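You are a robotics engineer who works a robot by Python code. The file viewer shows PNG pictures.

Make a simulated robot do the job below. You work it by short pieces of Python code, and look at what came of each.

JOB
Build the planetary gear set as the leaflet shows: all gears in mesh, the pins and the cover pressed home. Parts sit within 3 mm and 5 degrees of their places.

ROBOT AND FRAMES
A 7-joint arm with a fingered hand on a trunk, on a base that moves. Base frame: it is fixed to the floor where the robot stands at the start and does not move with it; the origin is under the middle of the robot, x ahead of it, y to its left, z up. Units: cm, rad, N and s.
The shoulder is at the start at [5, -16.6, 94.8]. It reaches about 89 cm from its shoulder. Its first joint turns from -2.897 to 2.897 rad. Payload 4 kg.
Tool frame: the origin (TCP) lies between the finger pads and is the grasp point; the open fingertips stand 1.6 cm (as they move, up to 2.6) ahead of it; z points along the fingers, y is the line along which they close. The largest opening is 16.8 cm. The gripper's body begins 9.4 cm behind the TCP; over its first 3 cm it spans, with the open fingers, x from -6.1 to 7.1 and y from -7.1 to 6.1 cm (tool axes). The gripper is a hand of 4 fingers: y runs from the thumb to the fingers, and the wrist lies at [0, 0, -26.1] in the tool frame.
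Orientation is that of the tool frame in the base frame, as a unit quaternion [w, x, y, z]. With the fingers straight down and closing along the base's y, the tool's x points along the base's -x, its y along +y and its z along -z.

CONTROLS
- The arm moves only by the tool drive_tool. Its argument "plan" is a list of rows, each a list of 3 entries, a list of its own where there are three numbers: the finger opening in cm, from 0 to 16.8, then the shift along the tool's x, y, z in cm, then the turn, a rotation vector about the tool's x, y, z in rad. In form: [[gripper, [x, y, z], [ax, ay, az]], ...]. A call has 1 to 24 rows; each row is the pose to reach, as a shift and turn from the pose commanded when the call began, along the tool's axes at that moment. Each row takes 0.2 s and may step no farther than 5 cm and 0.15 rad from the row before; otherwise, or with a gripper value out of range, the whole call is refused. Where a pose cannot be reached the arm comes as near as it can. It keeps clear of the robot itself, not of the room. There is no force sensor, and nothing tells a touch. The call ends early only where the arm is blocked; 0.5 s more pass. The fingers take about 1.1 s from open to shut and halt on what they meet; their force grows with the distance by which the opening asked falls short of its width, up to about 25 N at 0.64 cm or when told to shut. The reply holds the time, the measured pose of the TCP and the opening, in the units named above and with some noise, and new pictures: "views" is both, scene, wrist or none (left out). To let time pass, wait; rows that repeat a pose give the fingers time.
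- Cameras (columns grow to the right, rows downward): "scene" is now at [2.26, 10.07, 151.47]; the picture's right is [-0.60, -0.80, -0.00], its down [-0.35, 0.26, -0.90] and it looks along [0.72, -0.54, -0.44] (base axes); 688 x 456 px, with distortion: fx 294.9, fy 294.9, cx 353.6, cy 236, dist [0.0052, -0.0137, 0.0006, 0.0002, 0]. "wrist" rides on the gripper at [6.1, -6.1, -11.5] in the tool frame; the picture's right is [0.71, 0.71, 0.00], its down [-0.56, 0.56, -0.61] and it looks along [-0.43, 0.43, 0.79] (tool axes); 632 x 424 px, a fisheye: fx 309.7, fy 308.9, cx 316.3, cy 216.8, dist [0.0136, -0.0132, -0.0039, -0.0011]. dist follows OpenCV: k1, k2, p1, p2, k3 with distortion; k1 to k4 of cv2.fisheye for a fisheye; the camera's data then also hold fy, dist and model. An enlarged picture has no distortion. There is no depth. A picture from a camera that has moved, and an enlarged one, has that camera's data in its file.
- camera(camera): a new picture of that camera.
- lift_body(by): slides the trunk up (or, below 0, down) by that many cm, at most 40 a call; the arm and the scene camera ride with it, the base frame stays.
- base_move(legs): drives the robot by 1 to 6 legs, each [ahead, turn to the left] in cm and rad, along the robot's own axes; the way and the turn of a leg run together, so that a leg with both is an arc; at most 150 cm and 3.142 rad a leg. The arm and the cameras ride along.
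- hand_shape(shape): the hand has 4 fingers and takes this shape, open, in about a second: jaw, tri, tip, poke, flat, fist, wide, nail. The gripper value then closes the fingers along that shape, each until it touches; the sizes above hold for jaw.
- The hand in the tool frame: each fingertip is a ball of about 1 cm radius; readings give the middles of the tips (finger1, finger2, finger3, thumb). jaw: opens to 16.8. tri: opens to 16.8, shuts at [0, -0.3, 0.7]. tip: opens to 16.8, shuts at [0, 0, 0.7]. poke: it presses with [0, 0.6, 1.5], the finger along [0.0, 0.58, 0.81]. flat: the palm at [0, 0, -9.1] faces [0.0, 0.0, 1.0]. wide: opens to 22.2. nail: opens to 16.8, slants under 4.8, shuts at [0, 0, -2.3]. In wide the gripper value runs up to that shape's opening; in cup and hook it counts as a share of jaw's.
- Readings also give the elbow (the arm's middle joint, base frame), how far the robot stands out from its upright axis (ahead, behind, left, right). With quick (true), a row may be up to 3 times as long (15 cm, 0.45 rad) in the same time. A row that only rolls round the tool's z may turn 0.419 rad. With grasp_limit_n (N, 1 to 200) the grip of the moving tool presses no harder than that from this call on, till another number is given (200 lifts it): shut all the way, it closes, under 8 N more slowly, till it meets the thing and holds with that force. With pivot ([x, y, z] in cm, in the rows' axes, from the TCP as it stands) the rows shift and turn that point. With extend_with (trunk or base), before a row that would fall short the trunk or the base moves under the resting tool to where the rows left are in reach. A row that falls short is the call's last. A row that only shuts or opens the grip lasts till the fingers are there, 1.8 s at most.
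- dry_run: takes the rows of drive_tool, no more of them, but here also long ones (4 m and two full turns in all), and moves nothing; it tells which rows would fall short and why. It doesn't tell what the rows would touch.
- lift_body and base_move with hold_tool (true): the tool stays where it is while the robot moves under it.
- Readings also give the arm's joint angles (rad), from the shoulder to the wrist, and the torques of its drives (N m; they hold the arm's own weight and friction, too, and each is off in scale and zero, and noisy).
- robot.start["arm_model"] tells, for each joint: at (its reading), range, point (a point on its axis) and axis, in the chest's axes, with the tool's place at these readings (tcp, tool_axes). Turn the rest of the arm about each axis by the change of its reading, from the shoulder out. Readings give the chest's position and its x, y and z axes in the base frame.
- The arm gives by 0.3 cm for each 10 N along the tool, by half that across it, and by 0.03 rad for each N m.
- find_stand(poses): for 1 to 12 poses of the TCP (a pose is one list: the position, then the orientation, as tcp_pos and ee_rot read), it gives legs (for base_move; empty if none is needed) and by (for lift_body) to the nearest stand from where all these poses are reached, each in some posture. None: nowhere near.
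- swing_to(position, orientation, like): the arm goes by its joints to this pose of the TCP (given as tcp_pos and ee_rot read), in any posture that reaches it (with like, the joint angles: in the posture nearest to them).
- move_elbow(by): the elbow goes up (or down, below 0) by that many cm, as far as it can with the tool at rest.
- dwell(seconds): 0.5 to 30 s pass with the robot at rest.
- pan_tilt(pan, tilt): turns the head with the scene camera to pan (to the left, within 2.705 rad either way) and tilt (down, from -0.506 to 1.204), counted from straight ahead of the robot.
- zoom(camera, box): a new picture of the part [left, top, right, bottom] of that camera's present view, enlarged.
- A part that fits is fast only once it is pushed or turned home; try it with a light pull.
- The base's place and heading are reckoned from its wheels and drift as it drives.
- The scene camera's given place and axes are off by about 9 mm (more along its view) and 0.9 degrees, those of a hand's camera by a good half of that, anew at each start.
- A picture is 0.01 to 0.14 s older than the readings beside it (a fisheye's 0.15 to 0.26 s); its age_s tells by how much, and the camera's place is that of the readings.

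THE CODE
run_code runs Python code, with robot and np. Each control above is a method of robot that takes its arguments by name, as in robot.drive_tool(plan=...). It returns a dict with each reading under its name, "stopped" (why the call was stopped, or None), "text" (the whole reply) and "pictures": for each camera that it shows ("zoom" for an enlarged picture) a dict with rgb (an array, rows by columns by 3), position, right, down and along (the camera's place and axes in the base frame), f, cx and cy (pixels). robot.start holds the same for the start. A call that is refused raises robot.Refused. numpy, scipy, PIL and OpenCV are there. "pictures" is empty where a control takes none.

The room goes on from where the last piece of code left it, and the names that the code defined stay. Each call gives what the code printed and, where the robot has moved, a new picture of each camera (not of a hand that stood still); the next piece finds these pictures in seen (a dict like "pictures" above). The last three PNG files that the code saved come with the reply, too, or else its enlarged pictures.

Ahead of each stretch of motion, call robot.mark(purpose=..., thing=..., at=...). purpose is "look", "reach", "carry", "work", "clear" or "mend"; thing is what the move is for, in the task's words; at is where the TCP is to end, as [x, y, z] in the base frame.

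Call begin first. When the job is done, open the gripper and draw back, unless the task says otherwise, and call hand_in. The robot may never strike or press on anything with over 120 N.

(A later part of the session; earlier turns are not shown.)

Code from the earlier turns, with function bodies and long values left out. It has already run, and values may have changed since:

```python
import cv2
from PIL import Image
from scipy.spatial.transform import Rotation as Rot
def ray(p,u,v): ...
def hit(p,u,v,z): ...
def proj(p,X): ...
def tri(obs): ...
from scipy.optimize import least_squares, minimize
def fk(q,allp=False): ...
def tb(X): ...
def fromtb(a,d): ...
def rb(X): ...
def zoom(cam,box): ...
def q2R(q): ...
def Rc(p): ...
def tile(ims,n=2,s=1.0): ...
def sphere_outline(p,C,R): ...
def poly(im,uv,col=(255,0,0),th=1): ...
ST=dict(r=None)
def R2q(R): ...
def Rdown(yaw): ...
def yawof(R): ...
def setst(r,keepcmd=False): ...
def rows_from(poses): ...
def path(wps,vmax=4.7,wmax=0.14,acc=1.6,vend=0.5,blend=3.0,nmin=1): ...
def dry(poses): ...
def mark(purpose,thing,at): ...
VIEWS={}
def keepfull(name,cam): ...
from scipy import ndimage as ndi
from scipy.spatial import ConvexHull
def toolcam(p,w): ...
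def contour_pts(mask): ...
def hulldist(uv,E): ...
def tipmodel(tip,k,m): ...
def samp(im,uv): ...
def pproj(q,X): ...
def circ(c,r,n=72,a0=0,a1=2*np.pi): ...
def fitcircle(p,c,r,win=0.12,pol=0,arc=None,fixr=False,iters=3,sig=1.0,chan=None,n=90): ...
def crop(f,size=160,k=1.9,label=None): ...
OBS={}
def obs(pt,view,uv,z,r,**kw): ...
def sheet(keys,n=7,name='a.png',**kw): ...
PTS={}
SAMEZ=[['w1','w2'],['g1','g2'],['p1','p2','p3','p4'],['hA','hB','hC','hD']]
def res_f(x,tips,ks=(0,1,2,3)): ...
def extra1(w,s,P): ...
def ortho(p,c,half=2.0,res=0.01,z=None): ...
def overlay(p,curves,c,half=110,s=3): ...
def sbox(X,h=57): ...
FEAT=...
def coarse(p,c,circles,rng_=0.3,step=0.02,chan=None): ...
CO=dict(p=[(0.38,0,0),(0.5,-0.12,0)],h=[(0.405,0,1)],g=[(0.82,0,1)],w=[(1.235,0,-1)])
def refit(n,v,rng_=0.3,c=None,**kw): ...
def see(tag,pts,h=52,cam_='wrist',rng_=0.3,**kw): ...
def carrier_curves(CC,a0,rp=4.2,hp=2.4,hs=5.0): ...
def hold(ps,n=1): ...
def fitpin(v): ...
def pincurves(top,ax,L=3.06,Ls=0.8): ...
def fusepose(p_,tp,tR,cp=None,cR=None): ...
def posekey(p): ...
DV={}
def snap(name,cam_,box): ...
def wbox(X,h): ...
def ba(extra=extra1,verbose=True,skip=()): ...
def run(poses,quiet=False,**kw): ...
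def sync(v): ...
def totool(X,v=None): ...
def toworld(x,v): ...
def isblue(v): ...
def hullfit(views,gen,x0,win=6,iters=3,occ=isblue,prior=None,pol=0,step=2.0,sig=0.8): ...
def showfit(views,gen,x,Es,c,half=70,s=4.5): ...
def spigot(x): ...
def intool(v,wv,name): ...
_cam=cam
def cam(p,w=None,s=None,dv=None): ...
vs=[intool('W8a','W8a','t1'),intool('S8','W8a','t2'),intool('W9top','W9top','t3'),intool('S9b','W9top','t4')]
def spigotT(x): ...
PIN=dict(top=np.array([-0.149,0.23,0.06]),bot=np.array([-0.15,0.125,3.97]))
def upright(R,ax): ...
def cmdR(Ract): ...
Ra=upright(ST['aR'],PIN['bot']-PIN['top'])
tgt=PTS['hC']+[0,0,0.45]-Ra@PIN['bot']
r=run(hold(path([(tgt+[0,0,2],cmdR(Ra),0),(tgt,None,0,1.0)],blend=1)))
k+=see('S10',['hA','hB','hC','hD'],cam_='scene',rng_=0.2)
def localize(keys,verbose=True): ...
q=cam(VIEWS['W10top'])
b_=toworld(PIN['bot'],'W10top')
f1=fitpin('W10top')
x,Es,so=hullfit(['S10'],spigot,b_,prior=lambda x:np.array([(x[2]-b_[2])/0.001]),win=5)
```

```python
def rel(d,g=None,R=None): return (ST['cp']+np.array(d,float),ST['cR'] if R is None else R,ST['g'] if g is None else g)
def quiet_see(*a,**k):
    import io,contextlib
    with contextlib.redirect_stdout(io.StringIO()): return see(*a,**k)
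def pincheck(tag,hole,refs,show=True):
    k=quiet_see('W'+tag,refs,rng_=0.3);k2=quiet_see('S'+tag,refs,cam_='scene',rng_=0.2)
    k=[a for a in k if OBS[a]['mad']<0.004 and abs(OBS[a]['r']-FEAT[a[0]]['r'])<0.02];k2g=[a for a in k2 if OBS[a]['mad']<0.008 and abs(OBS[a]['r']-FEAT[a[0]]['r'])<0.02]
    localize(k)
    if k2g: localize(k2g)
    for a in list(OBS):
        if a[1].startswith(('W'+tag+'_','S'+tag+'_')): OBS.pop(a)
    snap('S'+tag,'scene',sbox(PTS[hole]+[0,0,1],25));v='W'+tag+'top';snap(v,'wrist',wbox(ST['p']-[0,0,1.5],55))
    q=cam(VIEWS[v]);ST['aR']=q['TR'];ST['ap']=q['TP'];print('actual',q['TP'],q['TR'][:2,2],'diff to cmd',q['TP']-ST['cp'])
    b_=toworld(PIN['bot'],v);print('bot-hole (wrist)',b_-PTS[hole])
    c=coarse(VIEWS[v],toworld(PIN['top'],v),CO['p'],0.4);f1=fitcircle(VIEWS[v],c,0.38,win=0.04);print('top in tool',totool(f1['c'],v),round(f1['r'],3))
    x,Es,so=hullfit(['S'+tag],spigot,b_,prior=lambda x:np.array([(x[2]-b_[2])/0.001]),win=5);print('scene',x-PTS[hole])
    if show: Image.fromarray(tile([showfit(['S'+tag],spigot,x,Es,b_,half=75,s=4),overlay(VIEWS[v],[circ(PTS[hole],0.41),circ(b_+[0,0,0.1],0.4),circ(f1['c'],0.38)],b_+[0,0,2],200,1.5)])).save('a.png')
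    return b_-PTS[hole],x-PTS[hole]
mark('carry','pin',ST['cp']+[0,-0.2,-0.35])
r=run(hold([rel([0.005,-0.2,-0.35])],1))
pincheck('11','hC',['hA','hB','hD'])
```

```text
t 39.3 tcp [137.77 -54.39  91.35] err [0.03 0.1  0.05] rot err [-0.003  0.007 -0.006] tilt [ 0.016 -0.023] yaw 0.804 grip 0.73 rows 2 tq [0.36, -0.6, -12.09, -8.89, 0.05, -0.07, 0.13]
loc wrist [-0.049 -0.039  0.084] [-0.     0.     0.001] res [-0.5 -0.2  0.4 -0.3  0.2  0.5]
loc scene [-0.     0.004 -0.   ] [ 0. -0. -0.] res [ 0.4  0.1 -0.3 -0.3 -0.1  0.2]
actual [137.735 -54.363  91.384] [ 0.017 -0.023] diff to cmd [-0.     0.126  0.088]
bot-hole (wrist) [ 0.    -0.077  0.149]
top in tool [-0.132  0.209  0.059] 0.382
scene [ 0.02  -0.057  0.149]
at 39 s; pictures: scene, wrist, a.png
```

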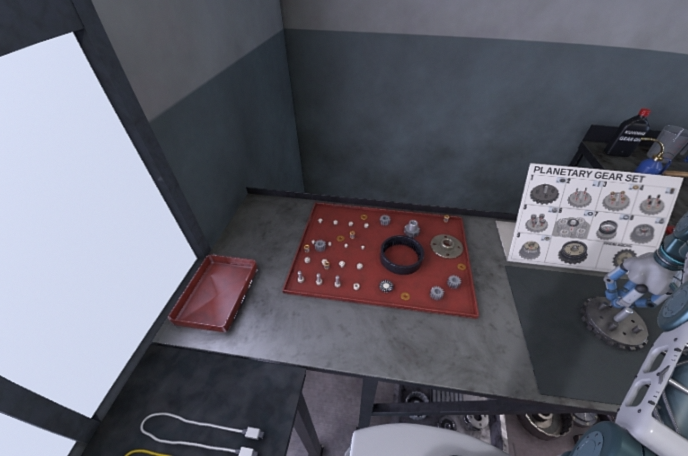

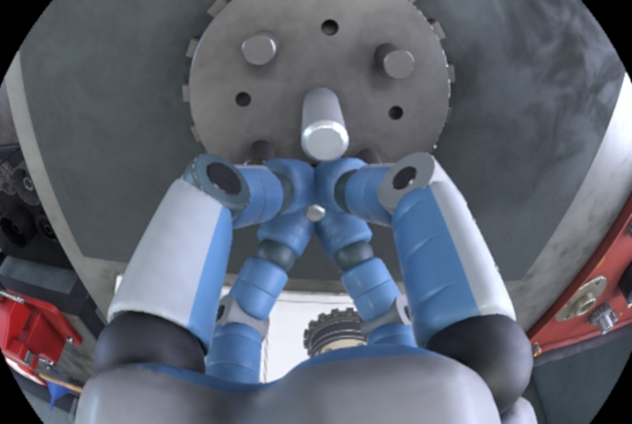

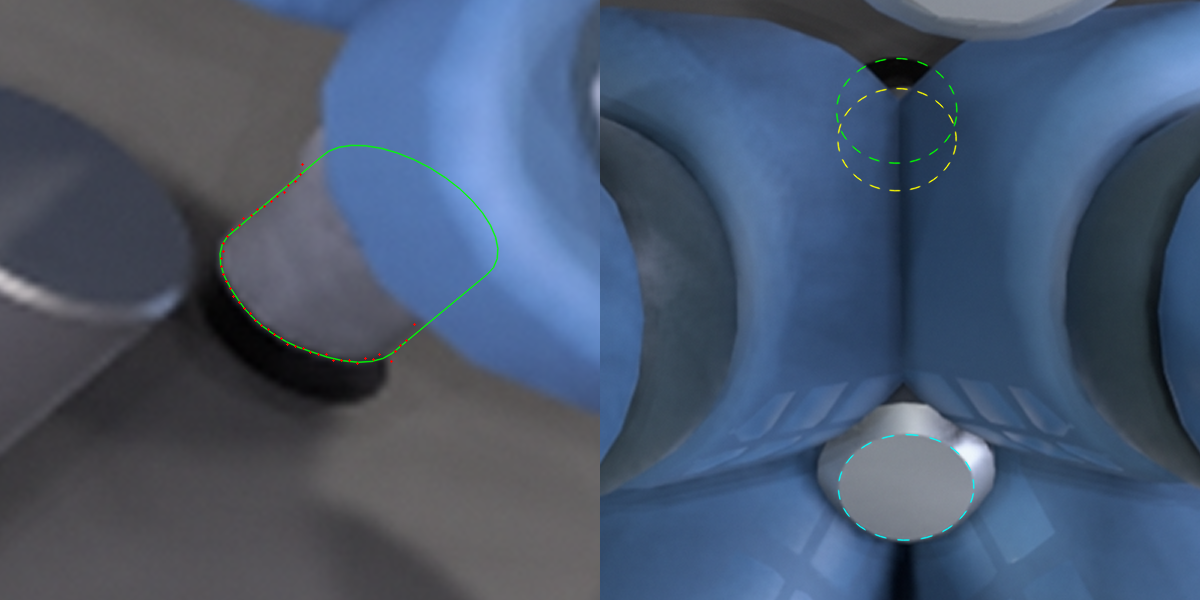

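```python
mark('work','pin',ST['cp']+[0,0.05,-0.75])
r=run(hold([rel([-0.01,0.05,-0.15]),rel([-0.01,0.055,-0.45]),rel([-0.01,0.055,-0.75])],1))
print(r['fingertips'])
pincheck('12','hC',['hA','hB','hD'])
```

```text
t 40.7 tcp [137.71 -54.35  90.88] err [-0.02  0.08  0.33] rot err [-0.007  0.007 -0.004] tilt [ 0.016 -0.028] yaw 0.805 grip 0.73 rows 4 tq [0.5, -0.6, -9.86, -6.89, -0.11, -0.09, 0.18]
[[1.07, -0.03, 0.44], [-0.01, 1.12, 0.66], [-1.19, 0.03, 0.59], [-0.03, -0.93, 0.52]]
loc wrist [-0.035 -0.052  0.039] [-0. -0. -0.] res [-0.2  0.1  0.2  0.2  0.  -0.2]
loc scene [-0.006 -0.     0.007] [-0.  0. -0.] res [ 0.5  0.2 -0.2 -0.3 -0.2  0. ]
actual [137.675 -54.326  90.891] [ 0.016 -0.026] diff to cmd [-0.05   0.108  0.345]
bot-hole (wrist) [-0.062 -0.054 -0.343]
top in tool [-0.159  0.239  0.06 ] 0.384
scene [-0.233 -0.139 -0.343]
at 41 s; pictures: scene, wrist, a.png
```

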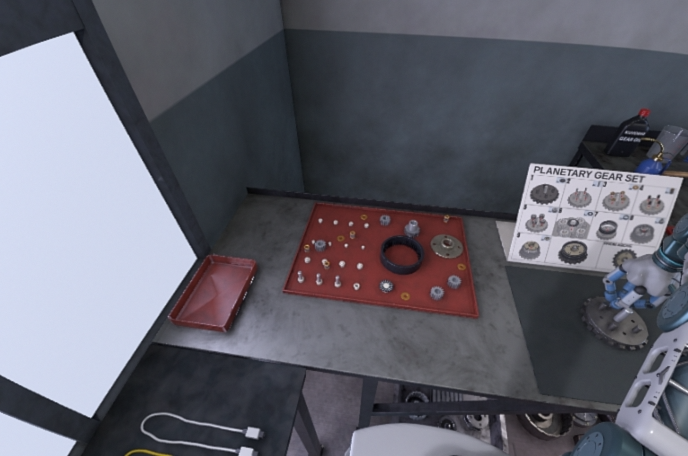

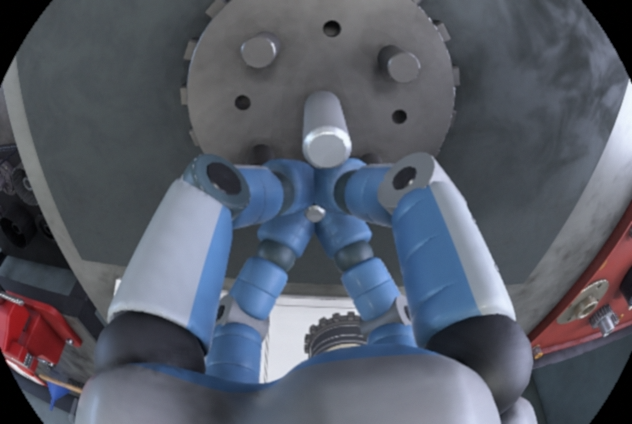

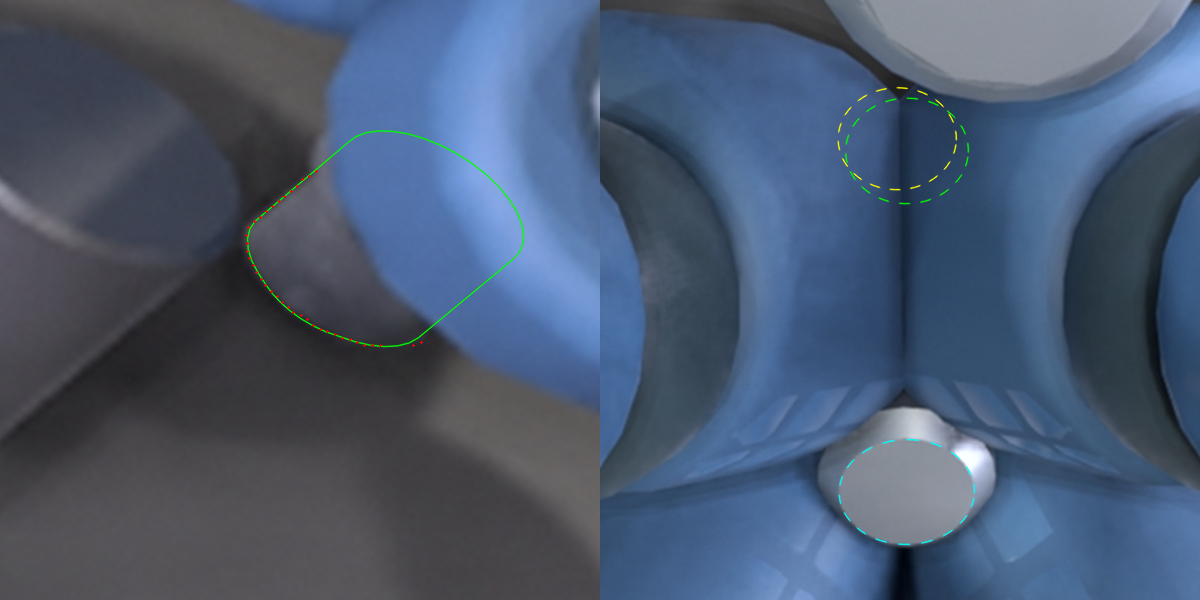

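```python
mark('work','pin',ST['cp']+[0,0,-1.0])
r=run(hold([rel([0.01,0,-0.33]),rel([0.02,0.0,-0.66]),rel([0.03,0.0,-1.0])],1))
print(r['fingertips'])
pincheck('13','hC',['hA','hB','hD'])
def pintop_from_wrist(v,hole,f):
    o,d=ray(cam(VIEWS[v]),*f['uv']);H=PTS[hole];t=((H-o)[:2]@d[:2])/(d[:2]@d[:2]);return o+t*d-H
c=coarse(VIEWS['W13top'],toworld(PIN['top'],'W13top'),CO['p'],0.4);f1=fitcircle(VIEWS['W13top'],c,0.38,win=0.04);print('pin top over hole',pintop_from_wrist('W13top','hC',f1))
```

```text
t 42.0 tcp [137.76 -54.33  90.3 ] err [0.   0.1  0.75] rot err [-0.01   0.008 -0.001] tilt [ 0.015 -0.03 ] yaw 0.808 grip 0.72 rows 4 tq [1.57, -0.01, -7.85, -4.79, 0.32, 0.08, 0.16]
[[1.07, -0.03, 0.44], [-0.01, 1.12, 0.66], [-1.19, 0.03, 0.59], [-0.04, -0.96, 0.49]]
loc wrist [-0.021  0.004 -0.014] [-0.  0. -0.] res [ 0.1 -0.1 -0.1  0.1  0.  -0. ]
loc scene [-0.007 -0.006  0.014] [-0.     0.001  0.   ] res [ 0.6  0.2 -0.4 -0.6 -0.   0.1]
actual [137.665 -54.296  90.252] [ 0.015 -0.03 ] diff to cmd [-0.09   0.139  0.707]
bot-hole (wrist) [-0.077 -0.037 -0.981]
top in tool [-0.187  0.262  0.061] 0.386
scene [ 0.191  0.165 -0.981]
pin top over hole [-0.062 -0.002  2.977]
at 42 s; pictures: scene, wrist, a.png
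```

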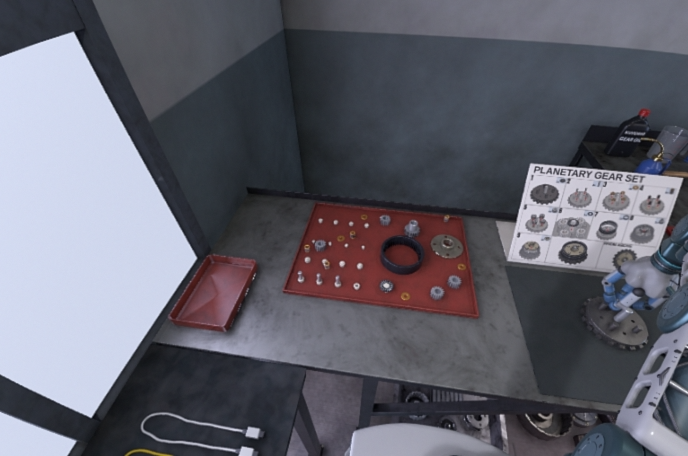

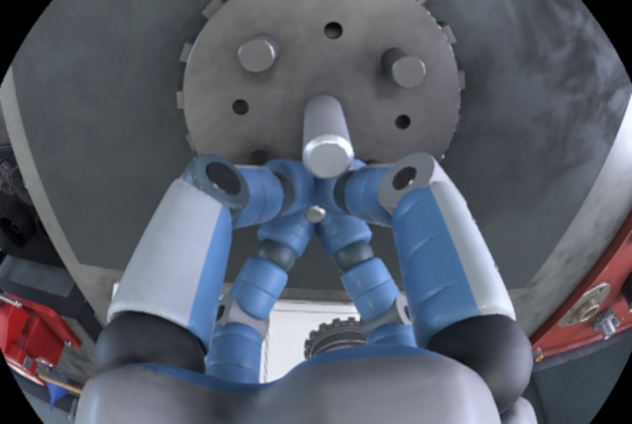

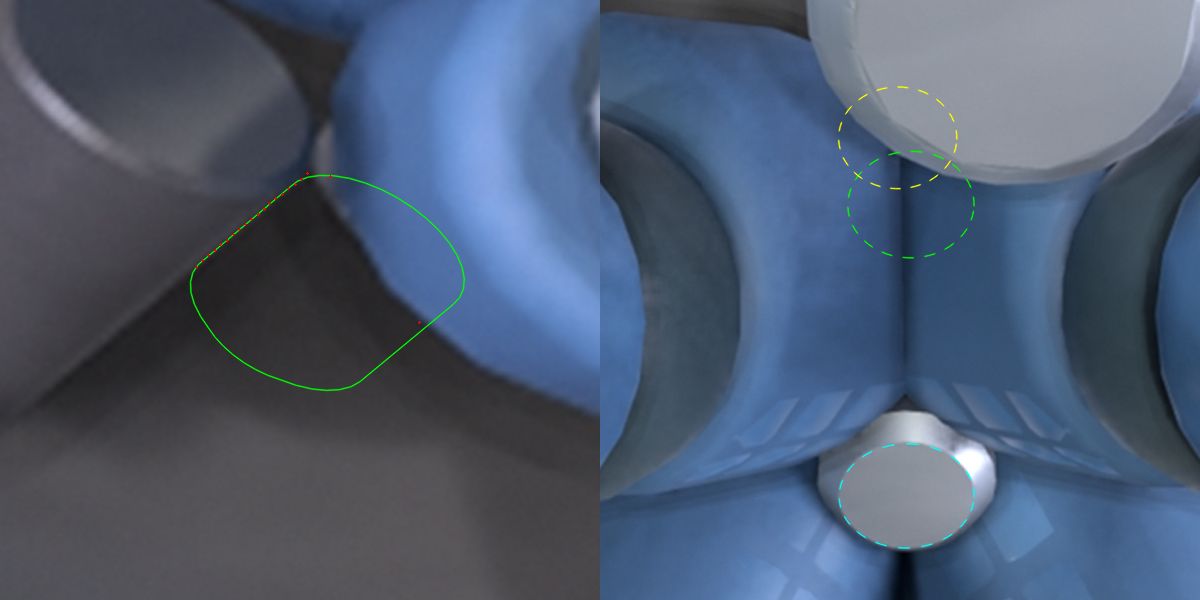

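```python
def pinstate(tag,hole,refs):
    k=quiet_see('W'+tag,refs,rng_=0.4);k=[a for a in k if OBS[a]['mad']<0.004 and abs(OBS[a]['r']-FEAT[a[0]]['r'])<0.025];localize(k)
    for a in list(OBS):
        if a[1].startswith(('W'+tag+'_','S'+tag+'_')): OBS.pop(a)
    v='W'+tag+'top';snap(v,'wrist',wbox(ST['p']-[0,0,1.0],55));q=cam(VIEWS[v]);ST['aR']=q['TR'];ST['ap']=q['TP']
    c=coarse(VIEWS[v],PTS[hole]+[0,0,3.0],CO['p'],0.5);f1=fitcircle(VIEWS[v],c,0.38,win=0.04)
    t=pintop_from_wrist(v,hole,f1);print('actual',q['TP'],'diff to cmd',q['TP']-ST['cp'],'pin top over hole',t,'r',round(f1['r'],3),'in tool',totool(t+PTS[hole],v));return t
mark('work','pin',ST['cp']+[0,0,-0.45])
r=run(hold([rel([0.02,0,-0.45])],1))
print(r['fingertips']);t=pinstate('14','hC',['hA','hB','hD'])
```

```text
t 42.7 tcp [137.72 -54.38  90.28] err [-0.06  0.05  1.18] rot err [-0.007  0.007 -0.001] tilt [ 0.016 -0.028] yaw 0.808 grip 0.79 rows 2 tq [0.49, 0.01, -5.43, -3.08, 0.1, -0.39, 0.19]
[[1.07, -0.03, 0.44], [0.01, 1.18, 0.52], [-1.19, 0.03, 0.59], [0.06, -0.93, 0.54]]
loc wrist [-0.046  0.03  -0.012] [0. 0. 0.] res [ 0.3 -0.  -0.2 -0.2 -0.2  0.2]
actual [137.693 -54.328  90.138] diff to cmd [-0.083  0.107  1.042] pin top over hole [-0.029 -0.001  2.941] r 0.379 in tool [-0.133  0.219 -0.066]
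at 43 s; pictures: scene, wrist, 148_zoom.png, 149_zoom.png, 150_zoom.png
```

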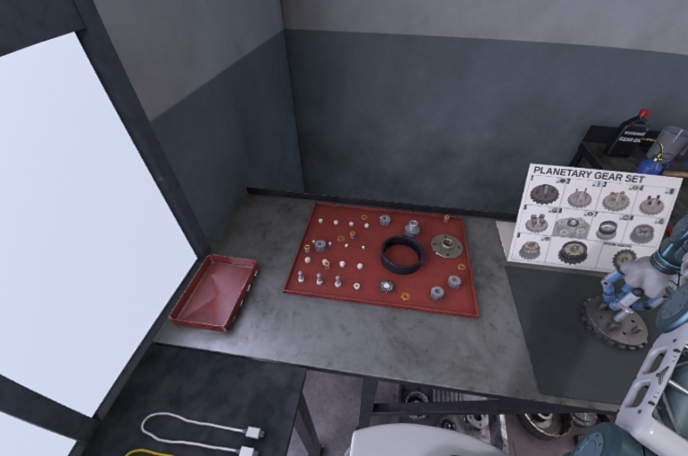

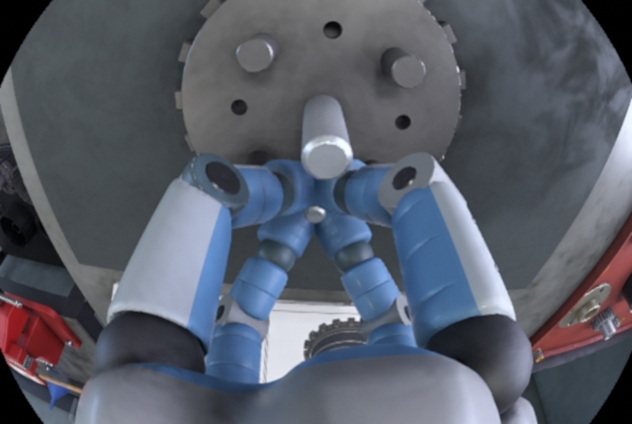

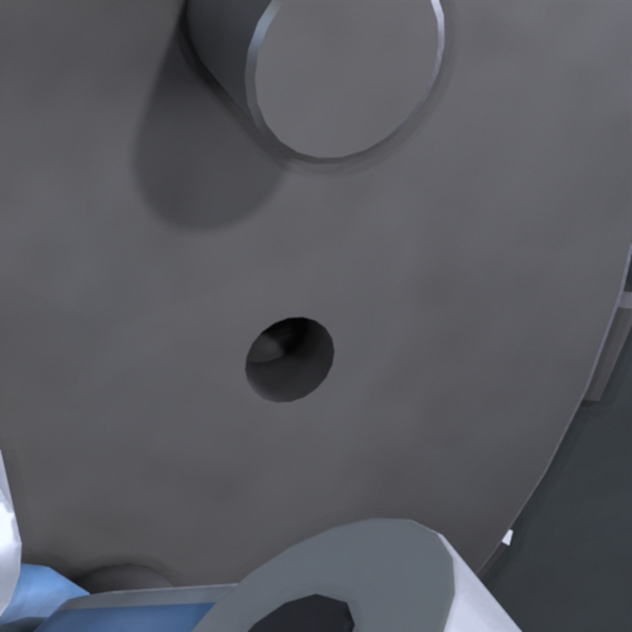

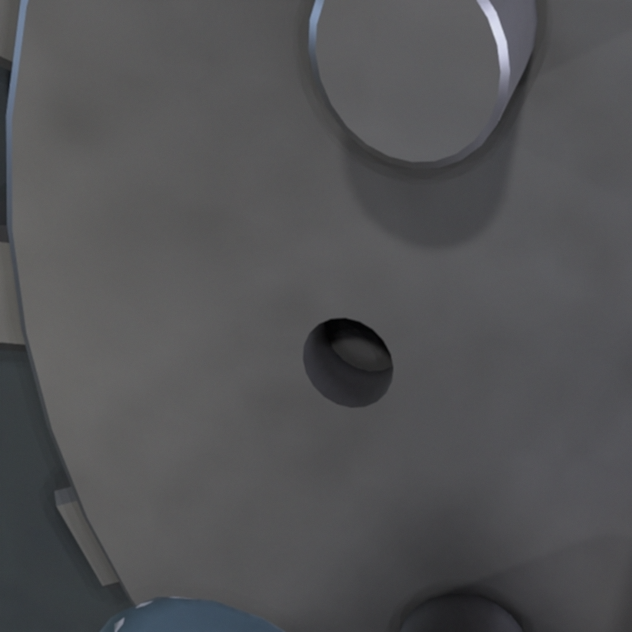

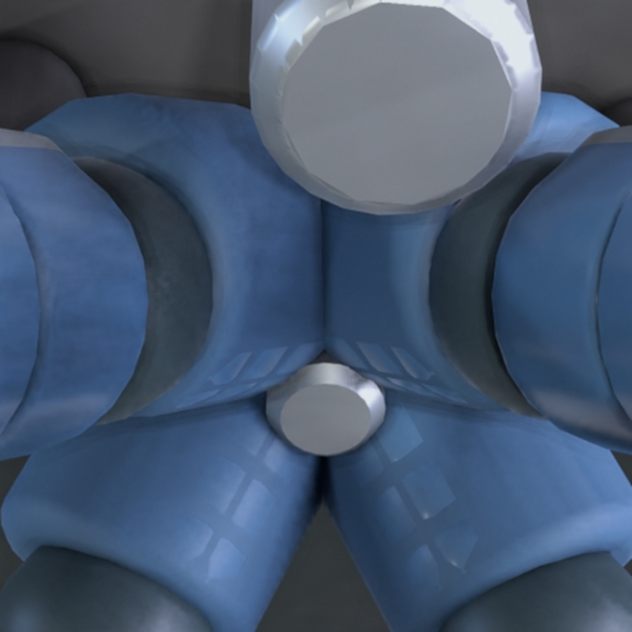

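```python
def blank(): Image.fromarray(np.zeros((8,8,3),np.uint8)).save('z.png')
mark('work','pin',ST['cp']+[0,0,1.2])
r=run(hold([rel([0,0,0.6]),rel([0,0,1.2])],1))
print(r['fingertips']);t=pinstate('15','hC',['hA','hB','hD']);blank()
```

```text
t 43.8 tcp [137.77 -54.45  90.3 ] err [-0.01 -0.02  0.  ] rot err [-0.002  0.    -0.001] tilt [ 0.023 -0.023] yaw 0.808 grip 0.76 rows 3 tq [1.05, -0.81, -13.29, -10.1, 0.12, -0.26, 0.12]
[[1.07, -0.03, 0.44], [0.08, 1.28, 0.64], [-1.19, 0.03, 0.59], [0.06, -0.93, 0.54]]
loc wrist [-0.081  0.013  0.01 ] [-0. -0.  0.] res [-0.2 -0.2  0.   0.2  0.2 -0. ]
actual [137.698 -54.331  90.22 ] diff to cmd [-0.077  0.104 -0.076] pin top over hole [-0.017 -0.001  2.986] r 0.378 in tool [-0.124  0.221 -0.03 ]
at 44 s; pictures: scene, wrist, z.png
```

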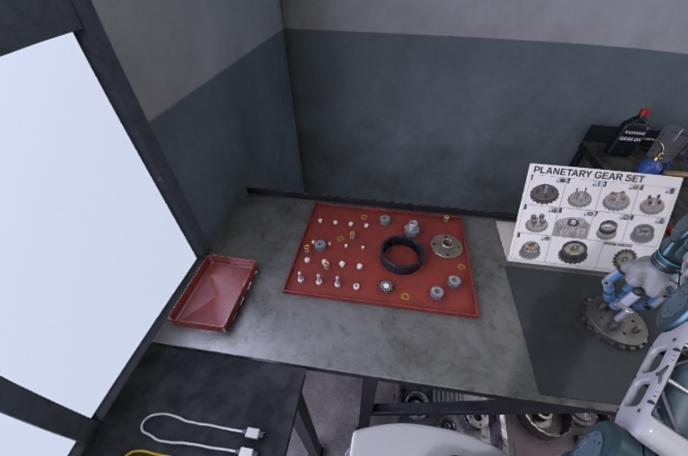

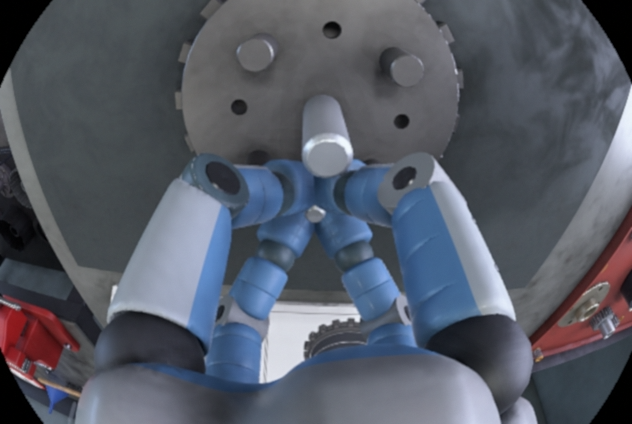

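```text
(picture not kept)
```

```python
mark('clear','pin',ST['cp']+[0,0,6])
p0=ST['cp'].copy();R0_=ST['cR']
r=run([rel([0,0,-0.1],1.5),rel([0,0,0.2],1.5)],quiet=True)
tgt=PTS['p3']+[0,0,3.5]
mark('reach','pin',tgt)
Rp=Rdown(0.705)
def setgrip(ps,g,i0,i1=None): return [(p_,R_,g if (i>=i0 and (i1 is None or i<i1)) else g_) for i,(p_,R_,g_) in enumerate(ps)]
ps=path([(p0+[0,0,7],None,1.5),(tgt+[-4,0,6],Rp,1.5),(tgt,Rp,1.5)],blend=4)
ps=setgrip(ps,2.8,6)
r=run(hold(ps))
k=see('W16',['p3','p2','p1','w1','g1'],rng_=0.5);sheet(k,5)
snap('S16','scene',sbox(PTS['hC']+[0,0,1],30));Image.fromarray(VIEWS['S16']['rgb']).save('b.png')
```

```text
t 50.5 tcp [212.38 -57.61  92.49] err [-0.14 -0.16 -0.18] rot err [-0.001 -0.003 -0.009] tilt [ 0.003 -0.001] yaw 0.696 grip 2.86 rows 22 tq [1.04, -0.98, -11.56, -8.52, 0.15, -0.11, 0.15]
p3 d [0.096 0.095] r 0.372 mad 0.001
p2 d [-0.096 -0.441] r 0.385 mad 0.005
p1 d [0.062 0.078] r 0.377 mad 0.002
w1 d [0.13  0.074] r 1.233 mad 0.012
g1 d [0.147 0.082] r 0.833 mad 0.003
at 51 s; pictures: scene, wrist, a.png, b.png
```

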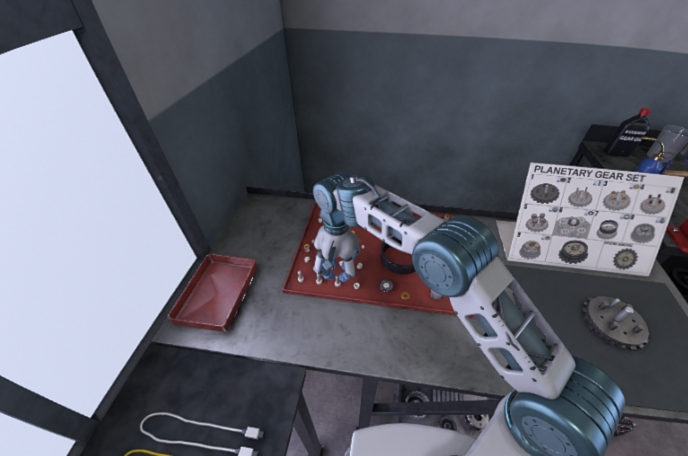

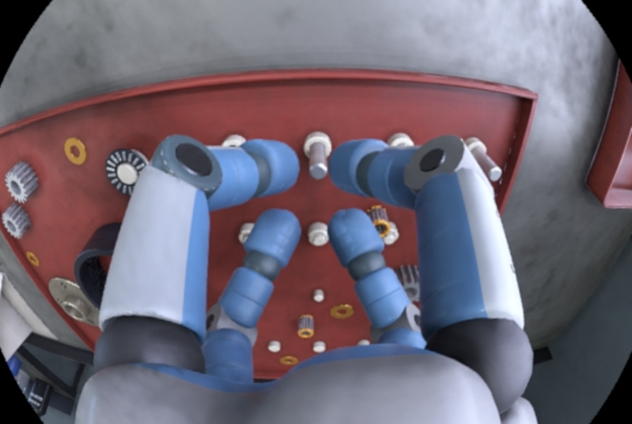

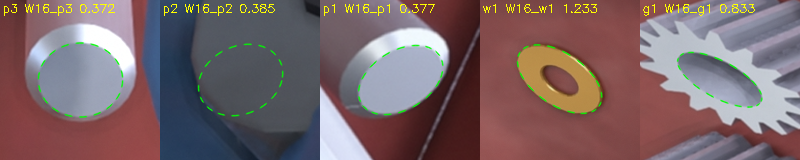

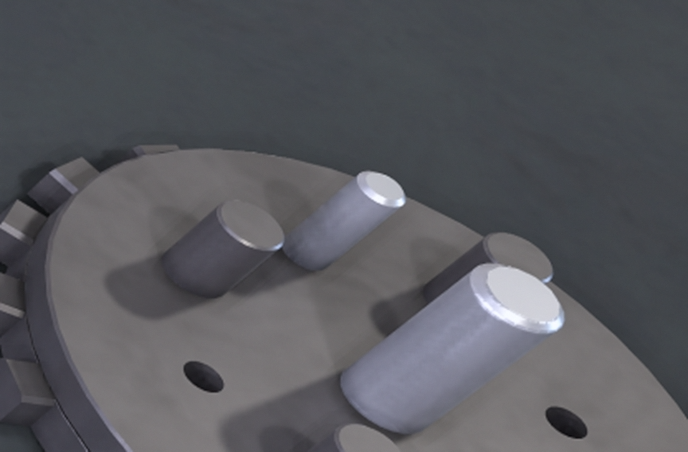

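```python
def drop(*ks):
    for k_ in ks: OBS.pop(k_,None)
def actual(v):
    q=cam(VIEWS[v]);ST['aR']=q['TR'];ST['ap']=q['TP'];print('actual',q['TP'],'tilt',q['TR'][:2,2],'yaw %.3f'%yawof(q['TR']),'diff to cmd',q['TP']-ST['cp']);ST['cp']=q['TP'].copy()
drop(('p2','W16_p2'));k.remove(('p2','W16_p2'));OBS[('w1','W16_w1')]['sg']=3
localize(k);actual('W16_p3')
GP=np.array([-0.1,0.17,0.0])
def grasp_pin(n):
    tgt=PTS[n]-ST['aR']@GP
    mark('reach','pin',tgt)
    ps=path([(tgt,None,None,1.5)]);ps+=[(tgt,ST['cR'],0)]*2
    r=run(ps,grasp_limit_n=7);print(r['fingertips']);return r
r=grasp_pin('p3')
k=see('W17',['p2','p1','w1','g1'],rng_=0.4)
snap('W17top','wrist',wbox(ST['p']-[0,0,1],55));sheet(k,5,name='b.png');Image.fromarray(VIEWS['W17top']['rgb']).save('a.png')
```

```text
loc wrist [-0.093 -0.061  0.042] [ 0. -0.  0.] res [-0.2  1.2  0.1 -0.8 -0.  -0.2  0.1 -0.4]
actual [212.258 -57.603  92.506] tilt [0.002 0.   ] yaw 0.696 diff to cmd [-0.26  -0.148 -0.164]
t 53.1 tcp [212.54 -57.36  89.32] err [ 0.05 -0.1   0.15] rot err [-0.001 -0.003 -0.009] tilt [ 0.003 -0.001] yaw 0.696 grip 0.81 rows 5 tq [0.56, -1.07, -11.76, -8.65, 0.01, 0.17, 0.13]
[[1.21, 0.02, 0.59], [0.02, 1.21, 0.64], [-1.27, -0.01, 0.58], [0.04, -1.21, 0.56]]
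p2 d [0.407 0.377] r 0.384 mad 0.006
p1 d [ 0.103 -0.023] r 0.376 mad 0.002
w1 d [ 0.147 -0.056] r 1.223 mad 0.010
g1 d [ 0.23  -0.058] r 0.818 mad 0.003
at 53 s; pictures: scene, wrist, b.png, a.png
```

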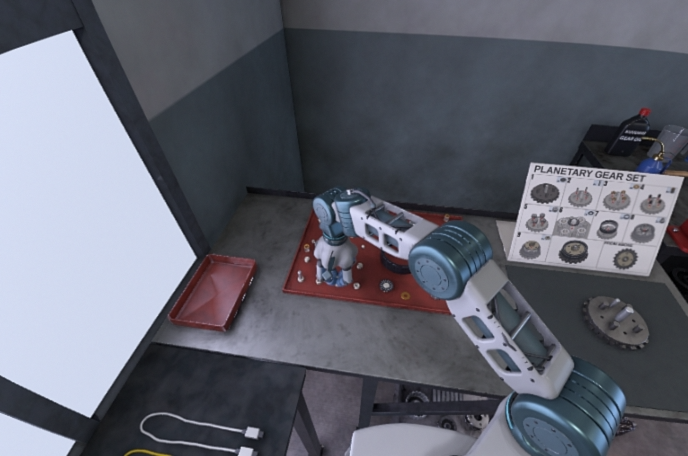

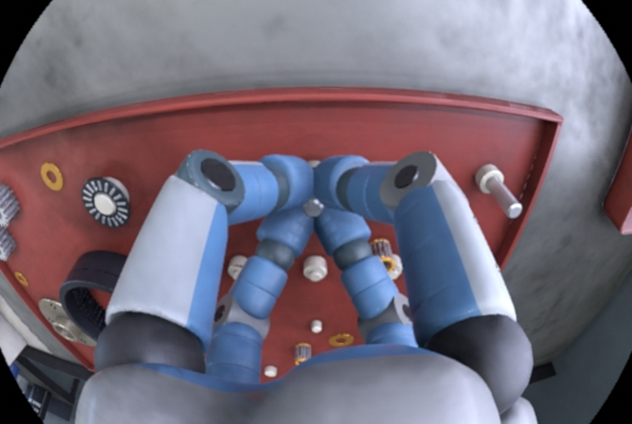

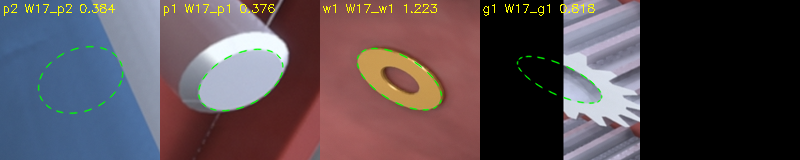

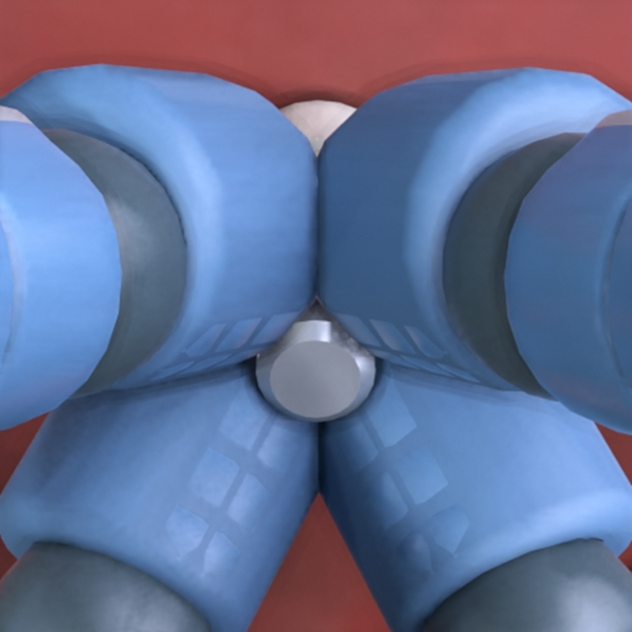

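```python
drop(('p2','W17_p2'),('g1','W17_g1'));OBS[('w1','W17_w1')]['sg']=2
localize([('p1','W17_p1'),('w1','W17_w1')]);actual('W17top')
c=coarse(VIEWS['W17top'],PTS['p3'],CO['p'],0.4);f1=fitcircle(VIEWS['W17top'],c,0.38,win=0.04);t_=totool(f1['c'],'W17top');print('top moved',f1['c']-PTS['p3'],'in tool',t_,f1['r'],'base',totool(PTS['p3']-[0,0,3.9],'W17top'))
PIN=dict(top=t_,bot=t_+[0,0,3.91])
def carry_pin(hole,yaw=0.80,h=1.2):
    Rg=Rdown(yaw);tgt=PTS[hole]+[0,0,h]-Rg@PIN['bot'];Rc_=Rdown(yaw+0.007)
    mark('carry','pin',tgt);p0=ST['cp'].copy()
    hi=np.r_[tgt[:2],98.0]
    ps=path([(p0+[0,0,1.3],None,0,0.9),(np.r_[p0[:2],97.5],None,0),(hi,Rc_,0),(tgt+[0,0,1.5],Rc_,0),(tgt,Rc_,0,1.2)],blend=3)
    return run(hold(ps),grasp_limit_n=25)
r=carry_pin('hD');print(r['fingertips'])
pincheck('18','hD',['hA','hB'])
```

```text
loc wrist [-0.121  0.047  0.022] [ 0.     0.    -0.001] res [-0.1  0.1 -0.2 -0.3]
actual [212.547 -57.244  89.23 ] tilt [ 0.002 -0.001] yaw 0.696 diff to cmd [0.061 0.016 0.06 ]
top moved [0.023 0.263 0.   ] in tool [ 0.029 -0.043  0.06 ] 0.38848693991716887 base [-0.161  0.136  3.96 ]
t 59.8 tcp [134.37 -49.85  92.65] err [0.25 0.48 0.21] rot err [-0.001  0.002 -0.001] tilt [-0.002 -0.001] yaw 0.806 grip 0.86 rows 25 tq [0.5, -0.61, -12.05, -9.08, -0.1, 0.02, 0.19]
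[[1.01, 0.02, 0.56], [-0.06, 1.11, 0.58], [-1.11, 0.09, 0.64], [0.0, -1.07, 0.52]]
loc wrist [0.074 0.004 0.015] [ 0. -0. -0.] res [0.1 0. ]
loc scene [-0.001  0.006 -0.001] [ 0.  0. -0.] res [ 0.3  0.3 -0.3 -0.2]
actual [134.393 -49.827  92.611] [-0.003  0.001] diff to cmd [0.278 0.502 0.17 ]
bot-hole (wrist) [0.265 0.505 1.37 ]
top in tool [-0.095  0.067  0.06 ] 0.384
scene [0.147 0.389 1.37 ]
at 60 s; pictures: scene, wrist, a.png
```

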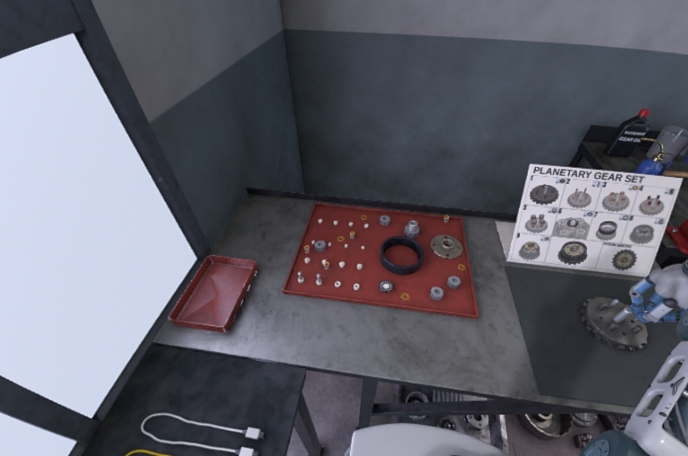

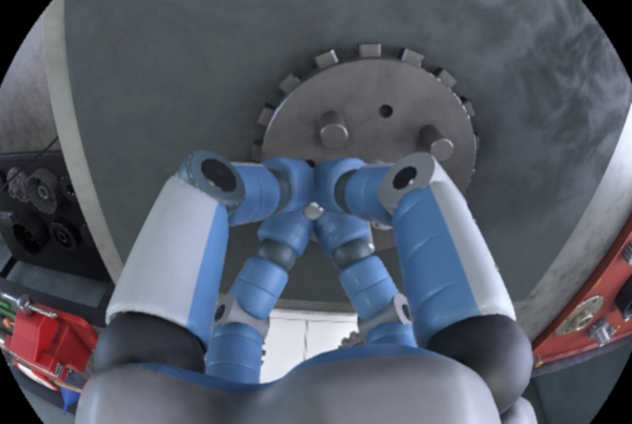

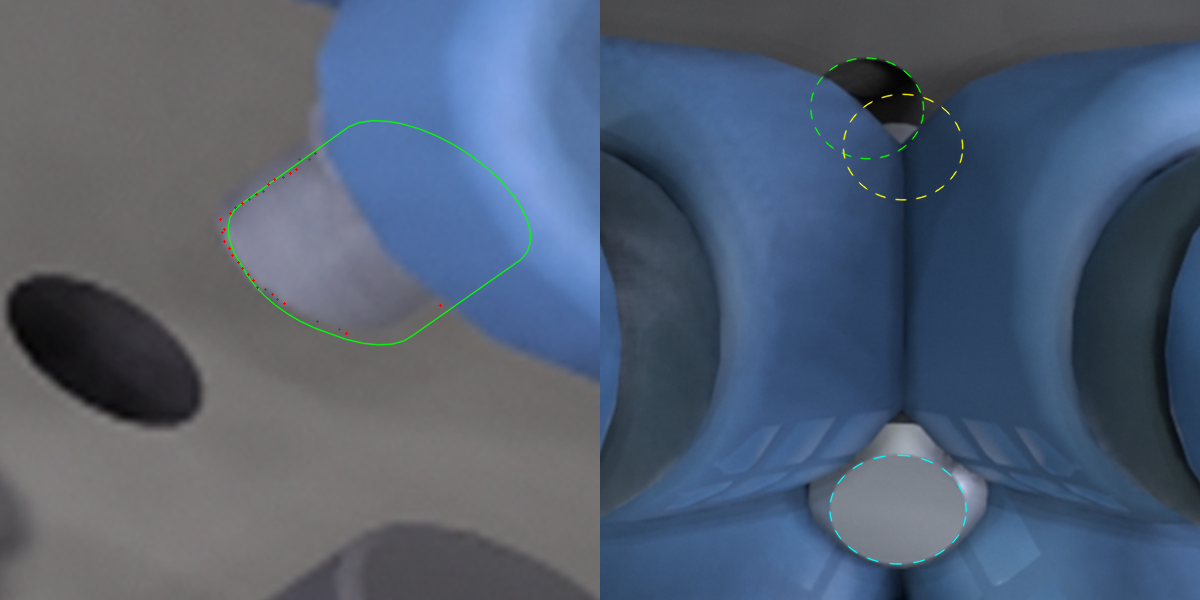

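```python
def hullfit(views,gen,x0,win=6,iters=3,occ=isblue,prior=None,chans=None,step=2.0,sig=0.8,thr=1.0):
    x=np.array(x0,float);qs=[cam(VIEWS[v]) for v in views];ims=[cv2.GaussianBlur(VIEWS[v]['rgb'].astype(np.float32),(0,0),sig) for v in views]
    chans=chans or [None]*len(views);wins=np.broadcast_to(win,len(views))
    for it in range(iters):
        Es=[]
        for q,im,ch,w in zip(qs,ims,chans,wins):
            w=w if it==0 else max(2.5,w*0.5)
            uv=proj(q,gen(x));h=ConvexHull(uv);V=uv[np.r_[h.vertices,h.vertices[0]]];S=np.r_[0,np.cumsum(np.linalg.norm(np.diff(V,axis=0),axis=1))]
            s=np.arange(0,S[-1],step);P=np.c_[np.interp(s,S,V[:,0]),np.interp(s,S,V[:,1])];T=np.roll(P,-1,0)-np.roll(P,1,0);T/=np.linalg.norm(T,axis=1)[:,None];N=np.c_[T[:,1],-T[:,0]]
            n=int(max(31,4*w+1));o=np.linspace(-w,w,n);v=samp(im,P[:,None]+o[None,:,None]*N[:,None]);g=np.gradient(v,axis=1)/(o[1]-o[0])
            sc=np.linalg.norm(g,axis=2) if ch is None else -g@np.array(ch,float)
            if occ is not None: sc=sc*~ndi.binary_dilation(occ(v),np.ones((1,int(5/(o[1]-o[0]))|1)))
            k=sc[:,1:-1].argmax(1)+1;i=np.arange(len(P))
            a,b,d=sc[i,k-1],sc[i,k],sc[i,k+1];off=np.clip(0.5*(a-d)/np.minimum(a-2*b+d,-1e-9),-1,1);oo=o[k]+off*(o[1]-o[0]);E=P+oo[:,None]*N
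            ok=(b>max(thr,0.3*b.max()))&(a>0)&(d>0)&(k>1)&(k<n-2)&(E[:,0]>1)&(E[:,1]>1)&(E[:,0]<im.shape[1]-2)&(E[:,1]<im.shape[0]-2)
            Es.append(E[ok])
        def f(x):
            X=gen(x);out=[hulldist(proj(q,X),E) for q,E in zip(qs,Es) if len(E)]
            if prior is not None: out.append(prior(x))
            return np.concatenate(out)
        so=least_squares(f,x,loss='cauchy',f_scale=0.7,x_scale=0.05);x=so.x
    return x,Es,so
def pinbottom(tag,hole,b0=None):
    v='W'+tag+'top';b_=toworld(PIN['bot'],v) if b0 is None else b0
    x,Es,so=hullfit(['S'+tag],spigot,b_,prior=lambda x:np.array([(x[2]-b_[2])/0.0005]),win=7,chans=[[0.1,-1,1.1]],thr=0.8);print('scene only',x-PTS[hole])
    x,Es,so=hullfit(['S'+tag,v],spigot,x,prior=lambda x:np.array([(x[2]-b_[2])/0.02]),win=[3,8],chans=[[0.1,-1,1.1],[1,1,0]],thr=0.8);print('both',x-PTS[hole],'tool',totool(x,v),[len(E) for E in Es])
    Image.fromarray(showfit(['S'+tag,v],spigot,x,Es,x,half=60,s=5)).save('a.png');return x
b0=toworld(PIN['bot'],'W18top')+[0,-0.2,0]
x=pinbottom('18','hD',b0)
```

```text
scene only [0.148 0.32  1.37 ]
both [0.143 0.315 1.367] tool [-0.192  0.001  3.974] [50, 13]
at 60 s; pictures: a.png
```

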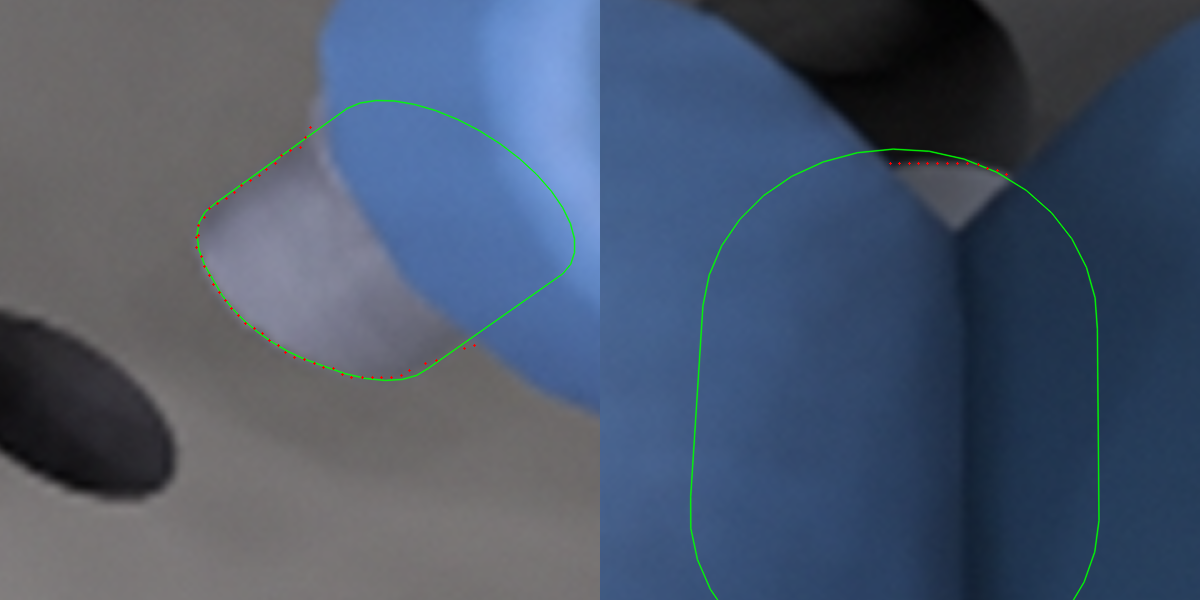

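```python
import io,contextlib
H=np.array([PTS['h'+n] for n in 'ABCD']);CC=H.mean(0);a0=np.mean([np.arctan2(*(H[i]-CC)[1::-1])+i*np.pi/2-(2*np.pi if i==3 else 0) for i in range(4)]);print(CC,np.degrees(a0),np.linalg.norm(H-CC,axis=1))
def pol(r_,a,z=0): return CC+np.array([r_*np.cos(a),r_*np.sin(a),z])
for i,n in enumerate('ABCD'):
    PTS['q'+n]=pol(4.18,a0-np.pi/4-i*np.pi/2,2.2);FEAT['q'+n]=dict(r=0.65,win=0.04)
CO['q']=[(0.65,0,0),(0.7,-0.05,0)]
PTS['sh']=CC+[0,0,4.65];FEAT['sh']=dict(r=0.72,win=0.05);CO['s']=[(0.72,0,0),(0.9,-0.18,0)]
SAMEZ.append(['qA','qB','qC','qD'])
def inview(v,X,r_=0.9):
    uv=proj(cam(VIEWS[v]),circ(X,r_,12));h,w=VIEWS[v]['rgb'].shape[:2];return (uv>2).all() and (uv[:,0]<w-2).all() and (uv[:,1]<h-2).all()
ks=[]
for n in ['qA','qB','qC','qD','sh']:
    for grp in (['W9_h'+a for a in 'ABCD'],['W10_h'+a for a in 'ABD']+['W10top'],['C4']):
        vv=[v for v in grp if inview(v,PTS[n])]
        if vv: ks.append(refit(n,vv[0],0.2))
sheet(ks,7,size=170)
```

```text
[138.093 -50.584  87.269] 85.61115634455098 [4.    4.    4.    4.001]
qA d [0.022 0.013] r 0.638 mad 0.001
qA d [-0.016  0.018] r 0.656 mad 0.002
qB d [0.012 0.044] r 0.670 mad 0.002
qC d [-0.088 -0.063] r 0.644 mad 0.002
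qD d [-0.02   0.015] r 0.638 mad 0.001
qD d [-0.018  0.054] r 0.666 mad 0.003
sh d [-0.003 -0.039] r 0.697 mad 0.007
sh d [-0.133 -0.062] r 0.713 mad 0.004
at 60 s; pictures: a.png
```

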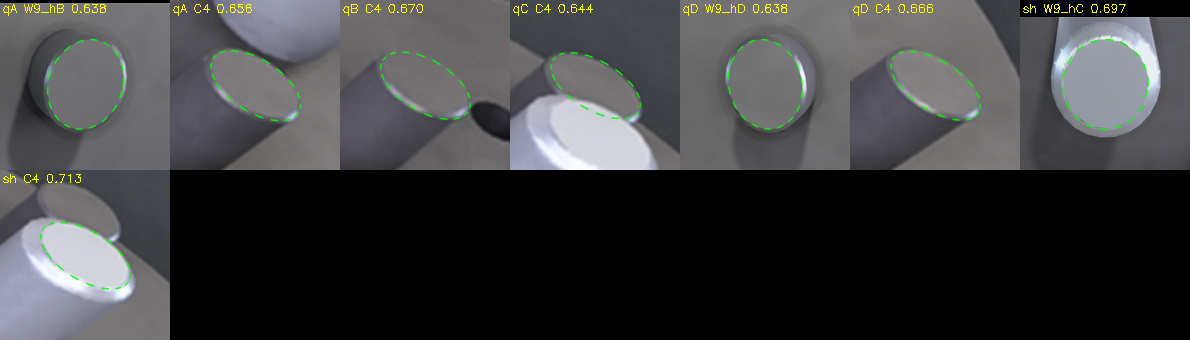

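```python
drop(*ks)
for i,n in enumerate('ABCD'):
    PTS['q'+n]=pol(4.195,a0-np.pi/4-i*np.pi/2,2.2);FEAT['q'+n]=dict(r=0.64,win=0.035)
    PTS['t'+n]=PTS['h'+n]+[0,0,2.99];FEAT['t'+n]=dict(r=0.38,win=0.04)
CO['q']=[(0.64,0,0),(0.7,-0.06,0)];CO['t']=CO['p'];CO['s']=[(0.7,0,0),(0.9,-0.2,0)]
PTS['sh']=CC+[0,0,4.78];FEAT['sh']=dict(r=0.70,win=0.05)
def wloc(tag,refs,rng_=0.3,name=None,madmax=0.005):
    k=quiet_see('W'+tag,refs,rng_=rng_)
    good=[a for a in k if OBS[a]['mad']<(0.012 if a[0] in('sh',) or a[0][0]=='w' else madmax) and abs(OBS[a]['r']-FEAT[a[0]]['r'])<0.025]
    for a in good:
        if a[0][0] in 'qstw': OBS[a]['sg']=2
    so=localize(good,False);e=np.abs(so.fun[:-6]).reshape(-1,2).max(1)
    if e.max()>3.5 and len(good)>2: good=[a for a,x_ in zip(good,e) if x_<3.5];so=localize(good,False)
    print('wloc',[a[0] for a in good],so.x[:3].round(3),so.x[3:].round(4),'res',so.fun[:-6].round(1))
    if name: sheet(k,8,size=140,name=name)
    drop(*k);return k[0][1]
def sloc(tag,refs,rng_=0.2):
    k=quiet_see('S'+tag,refs,cam_='scene',rng_=rng_);good=[a for a in k if OBS[a]['mad']<0.008 and abs(OBS[a]['r']-FEAT[a[0]]['r'])<0.025]
    if good:
        so=localize(good,False);print('sloc',[a[0] for a in good],'res',so.fun[:-6].round(1))
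    drop(*k)
v=wloc('18',['hA','qA','qD','tC','sh'],name='b.png');actual('W18top')
x=pinbottom('18','hD',toworld(PIN['bot'],'W18top')+[-0.1,-0.2,0])
```

```text
wloc ['hA', 'qA', 'qD', 'tC', 'sh'] [ 0.094 -0.017 -0.061] [-0.  0.  0.] res [ 0.3  0.5 -1.5 -0.2 -1.2 -0.6  0.2  0.4  2.9 -0.6]
actual [134.413 -49.847  92.535] tilt [-0.004  0.   ] yaw 0.805 diff to cmd [0.298 0.482 0.094]
scene only [0.069 0.272 1.294]
both [0.194 0.345 1.414] tool [-0.132 -0.013  3.85 ] [49, 15]
at 60 s; pictures: b.png, a.png
```

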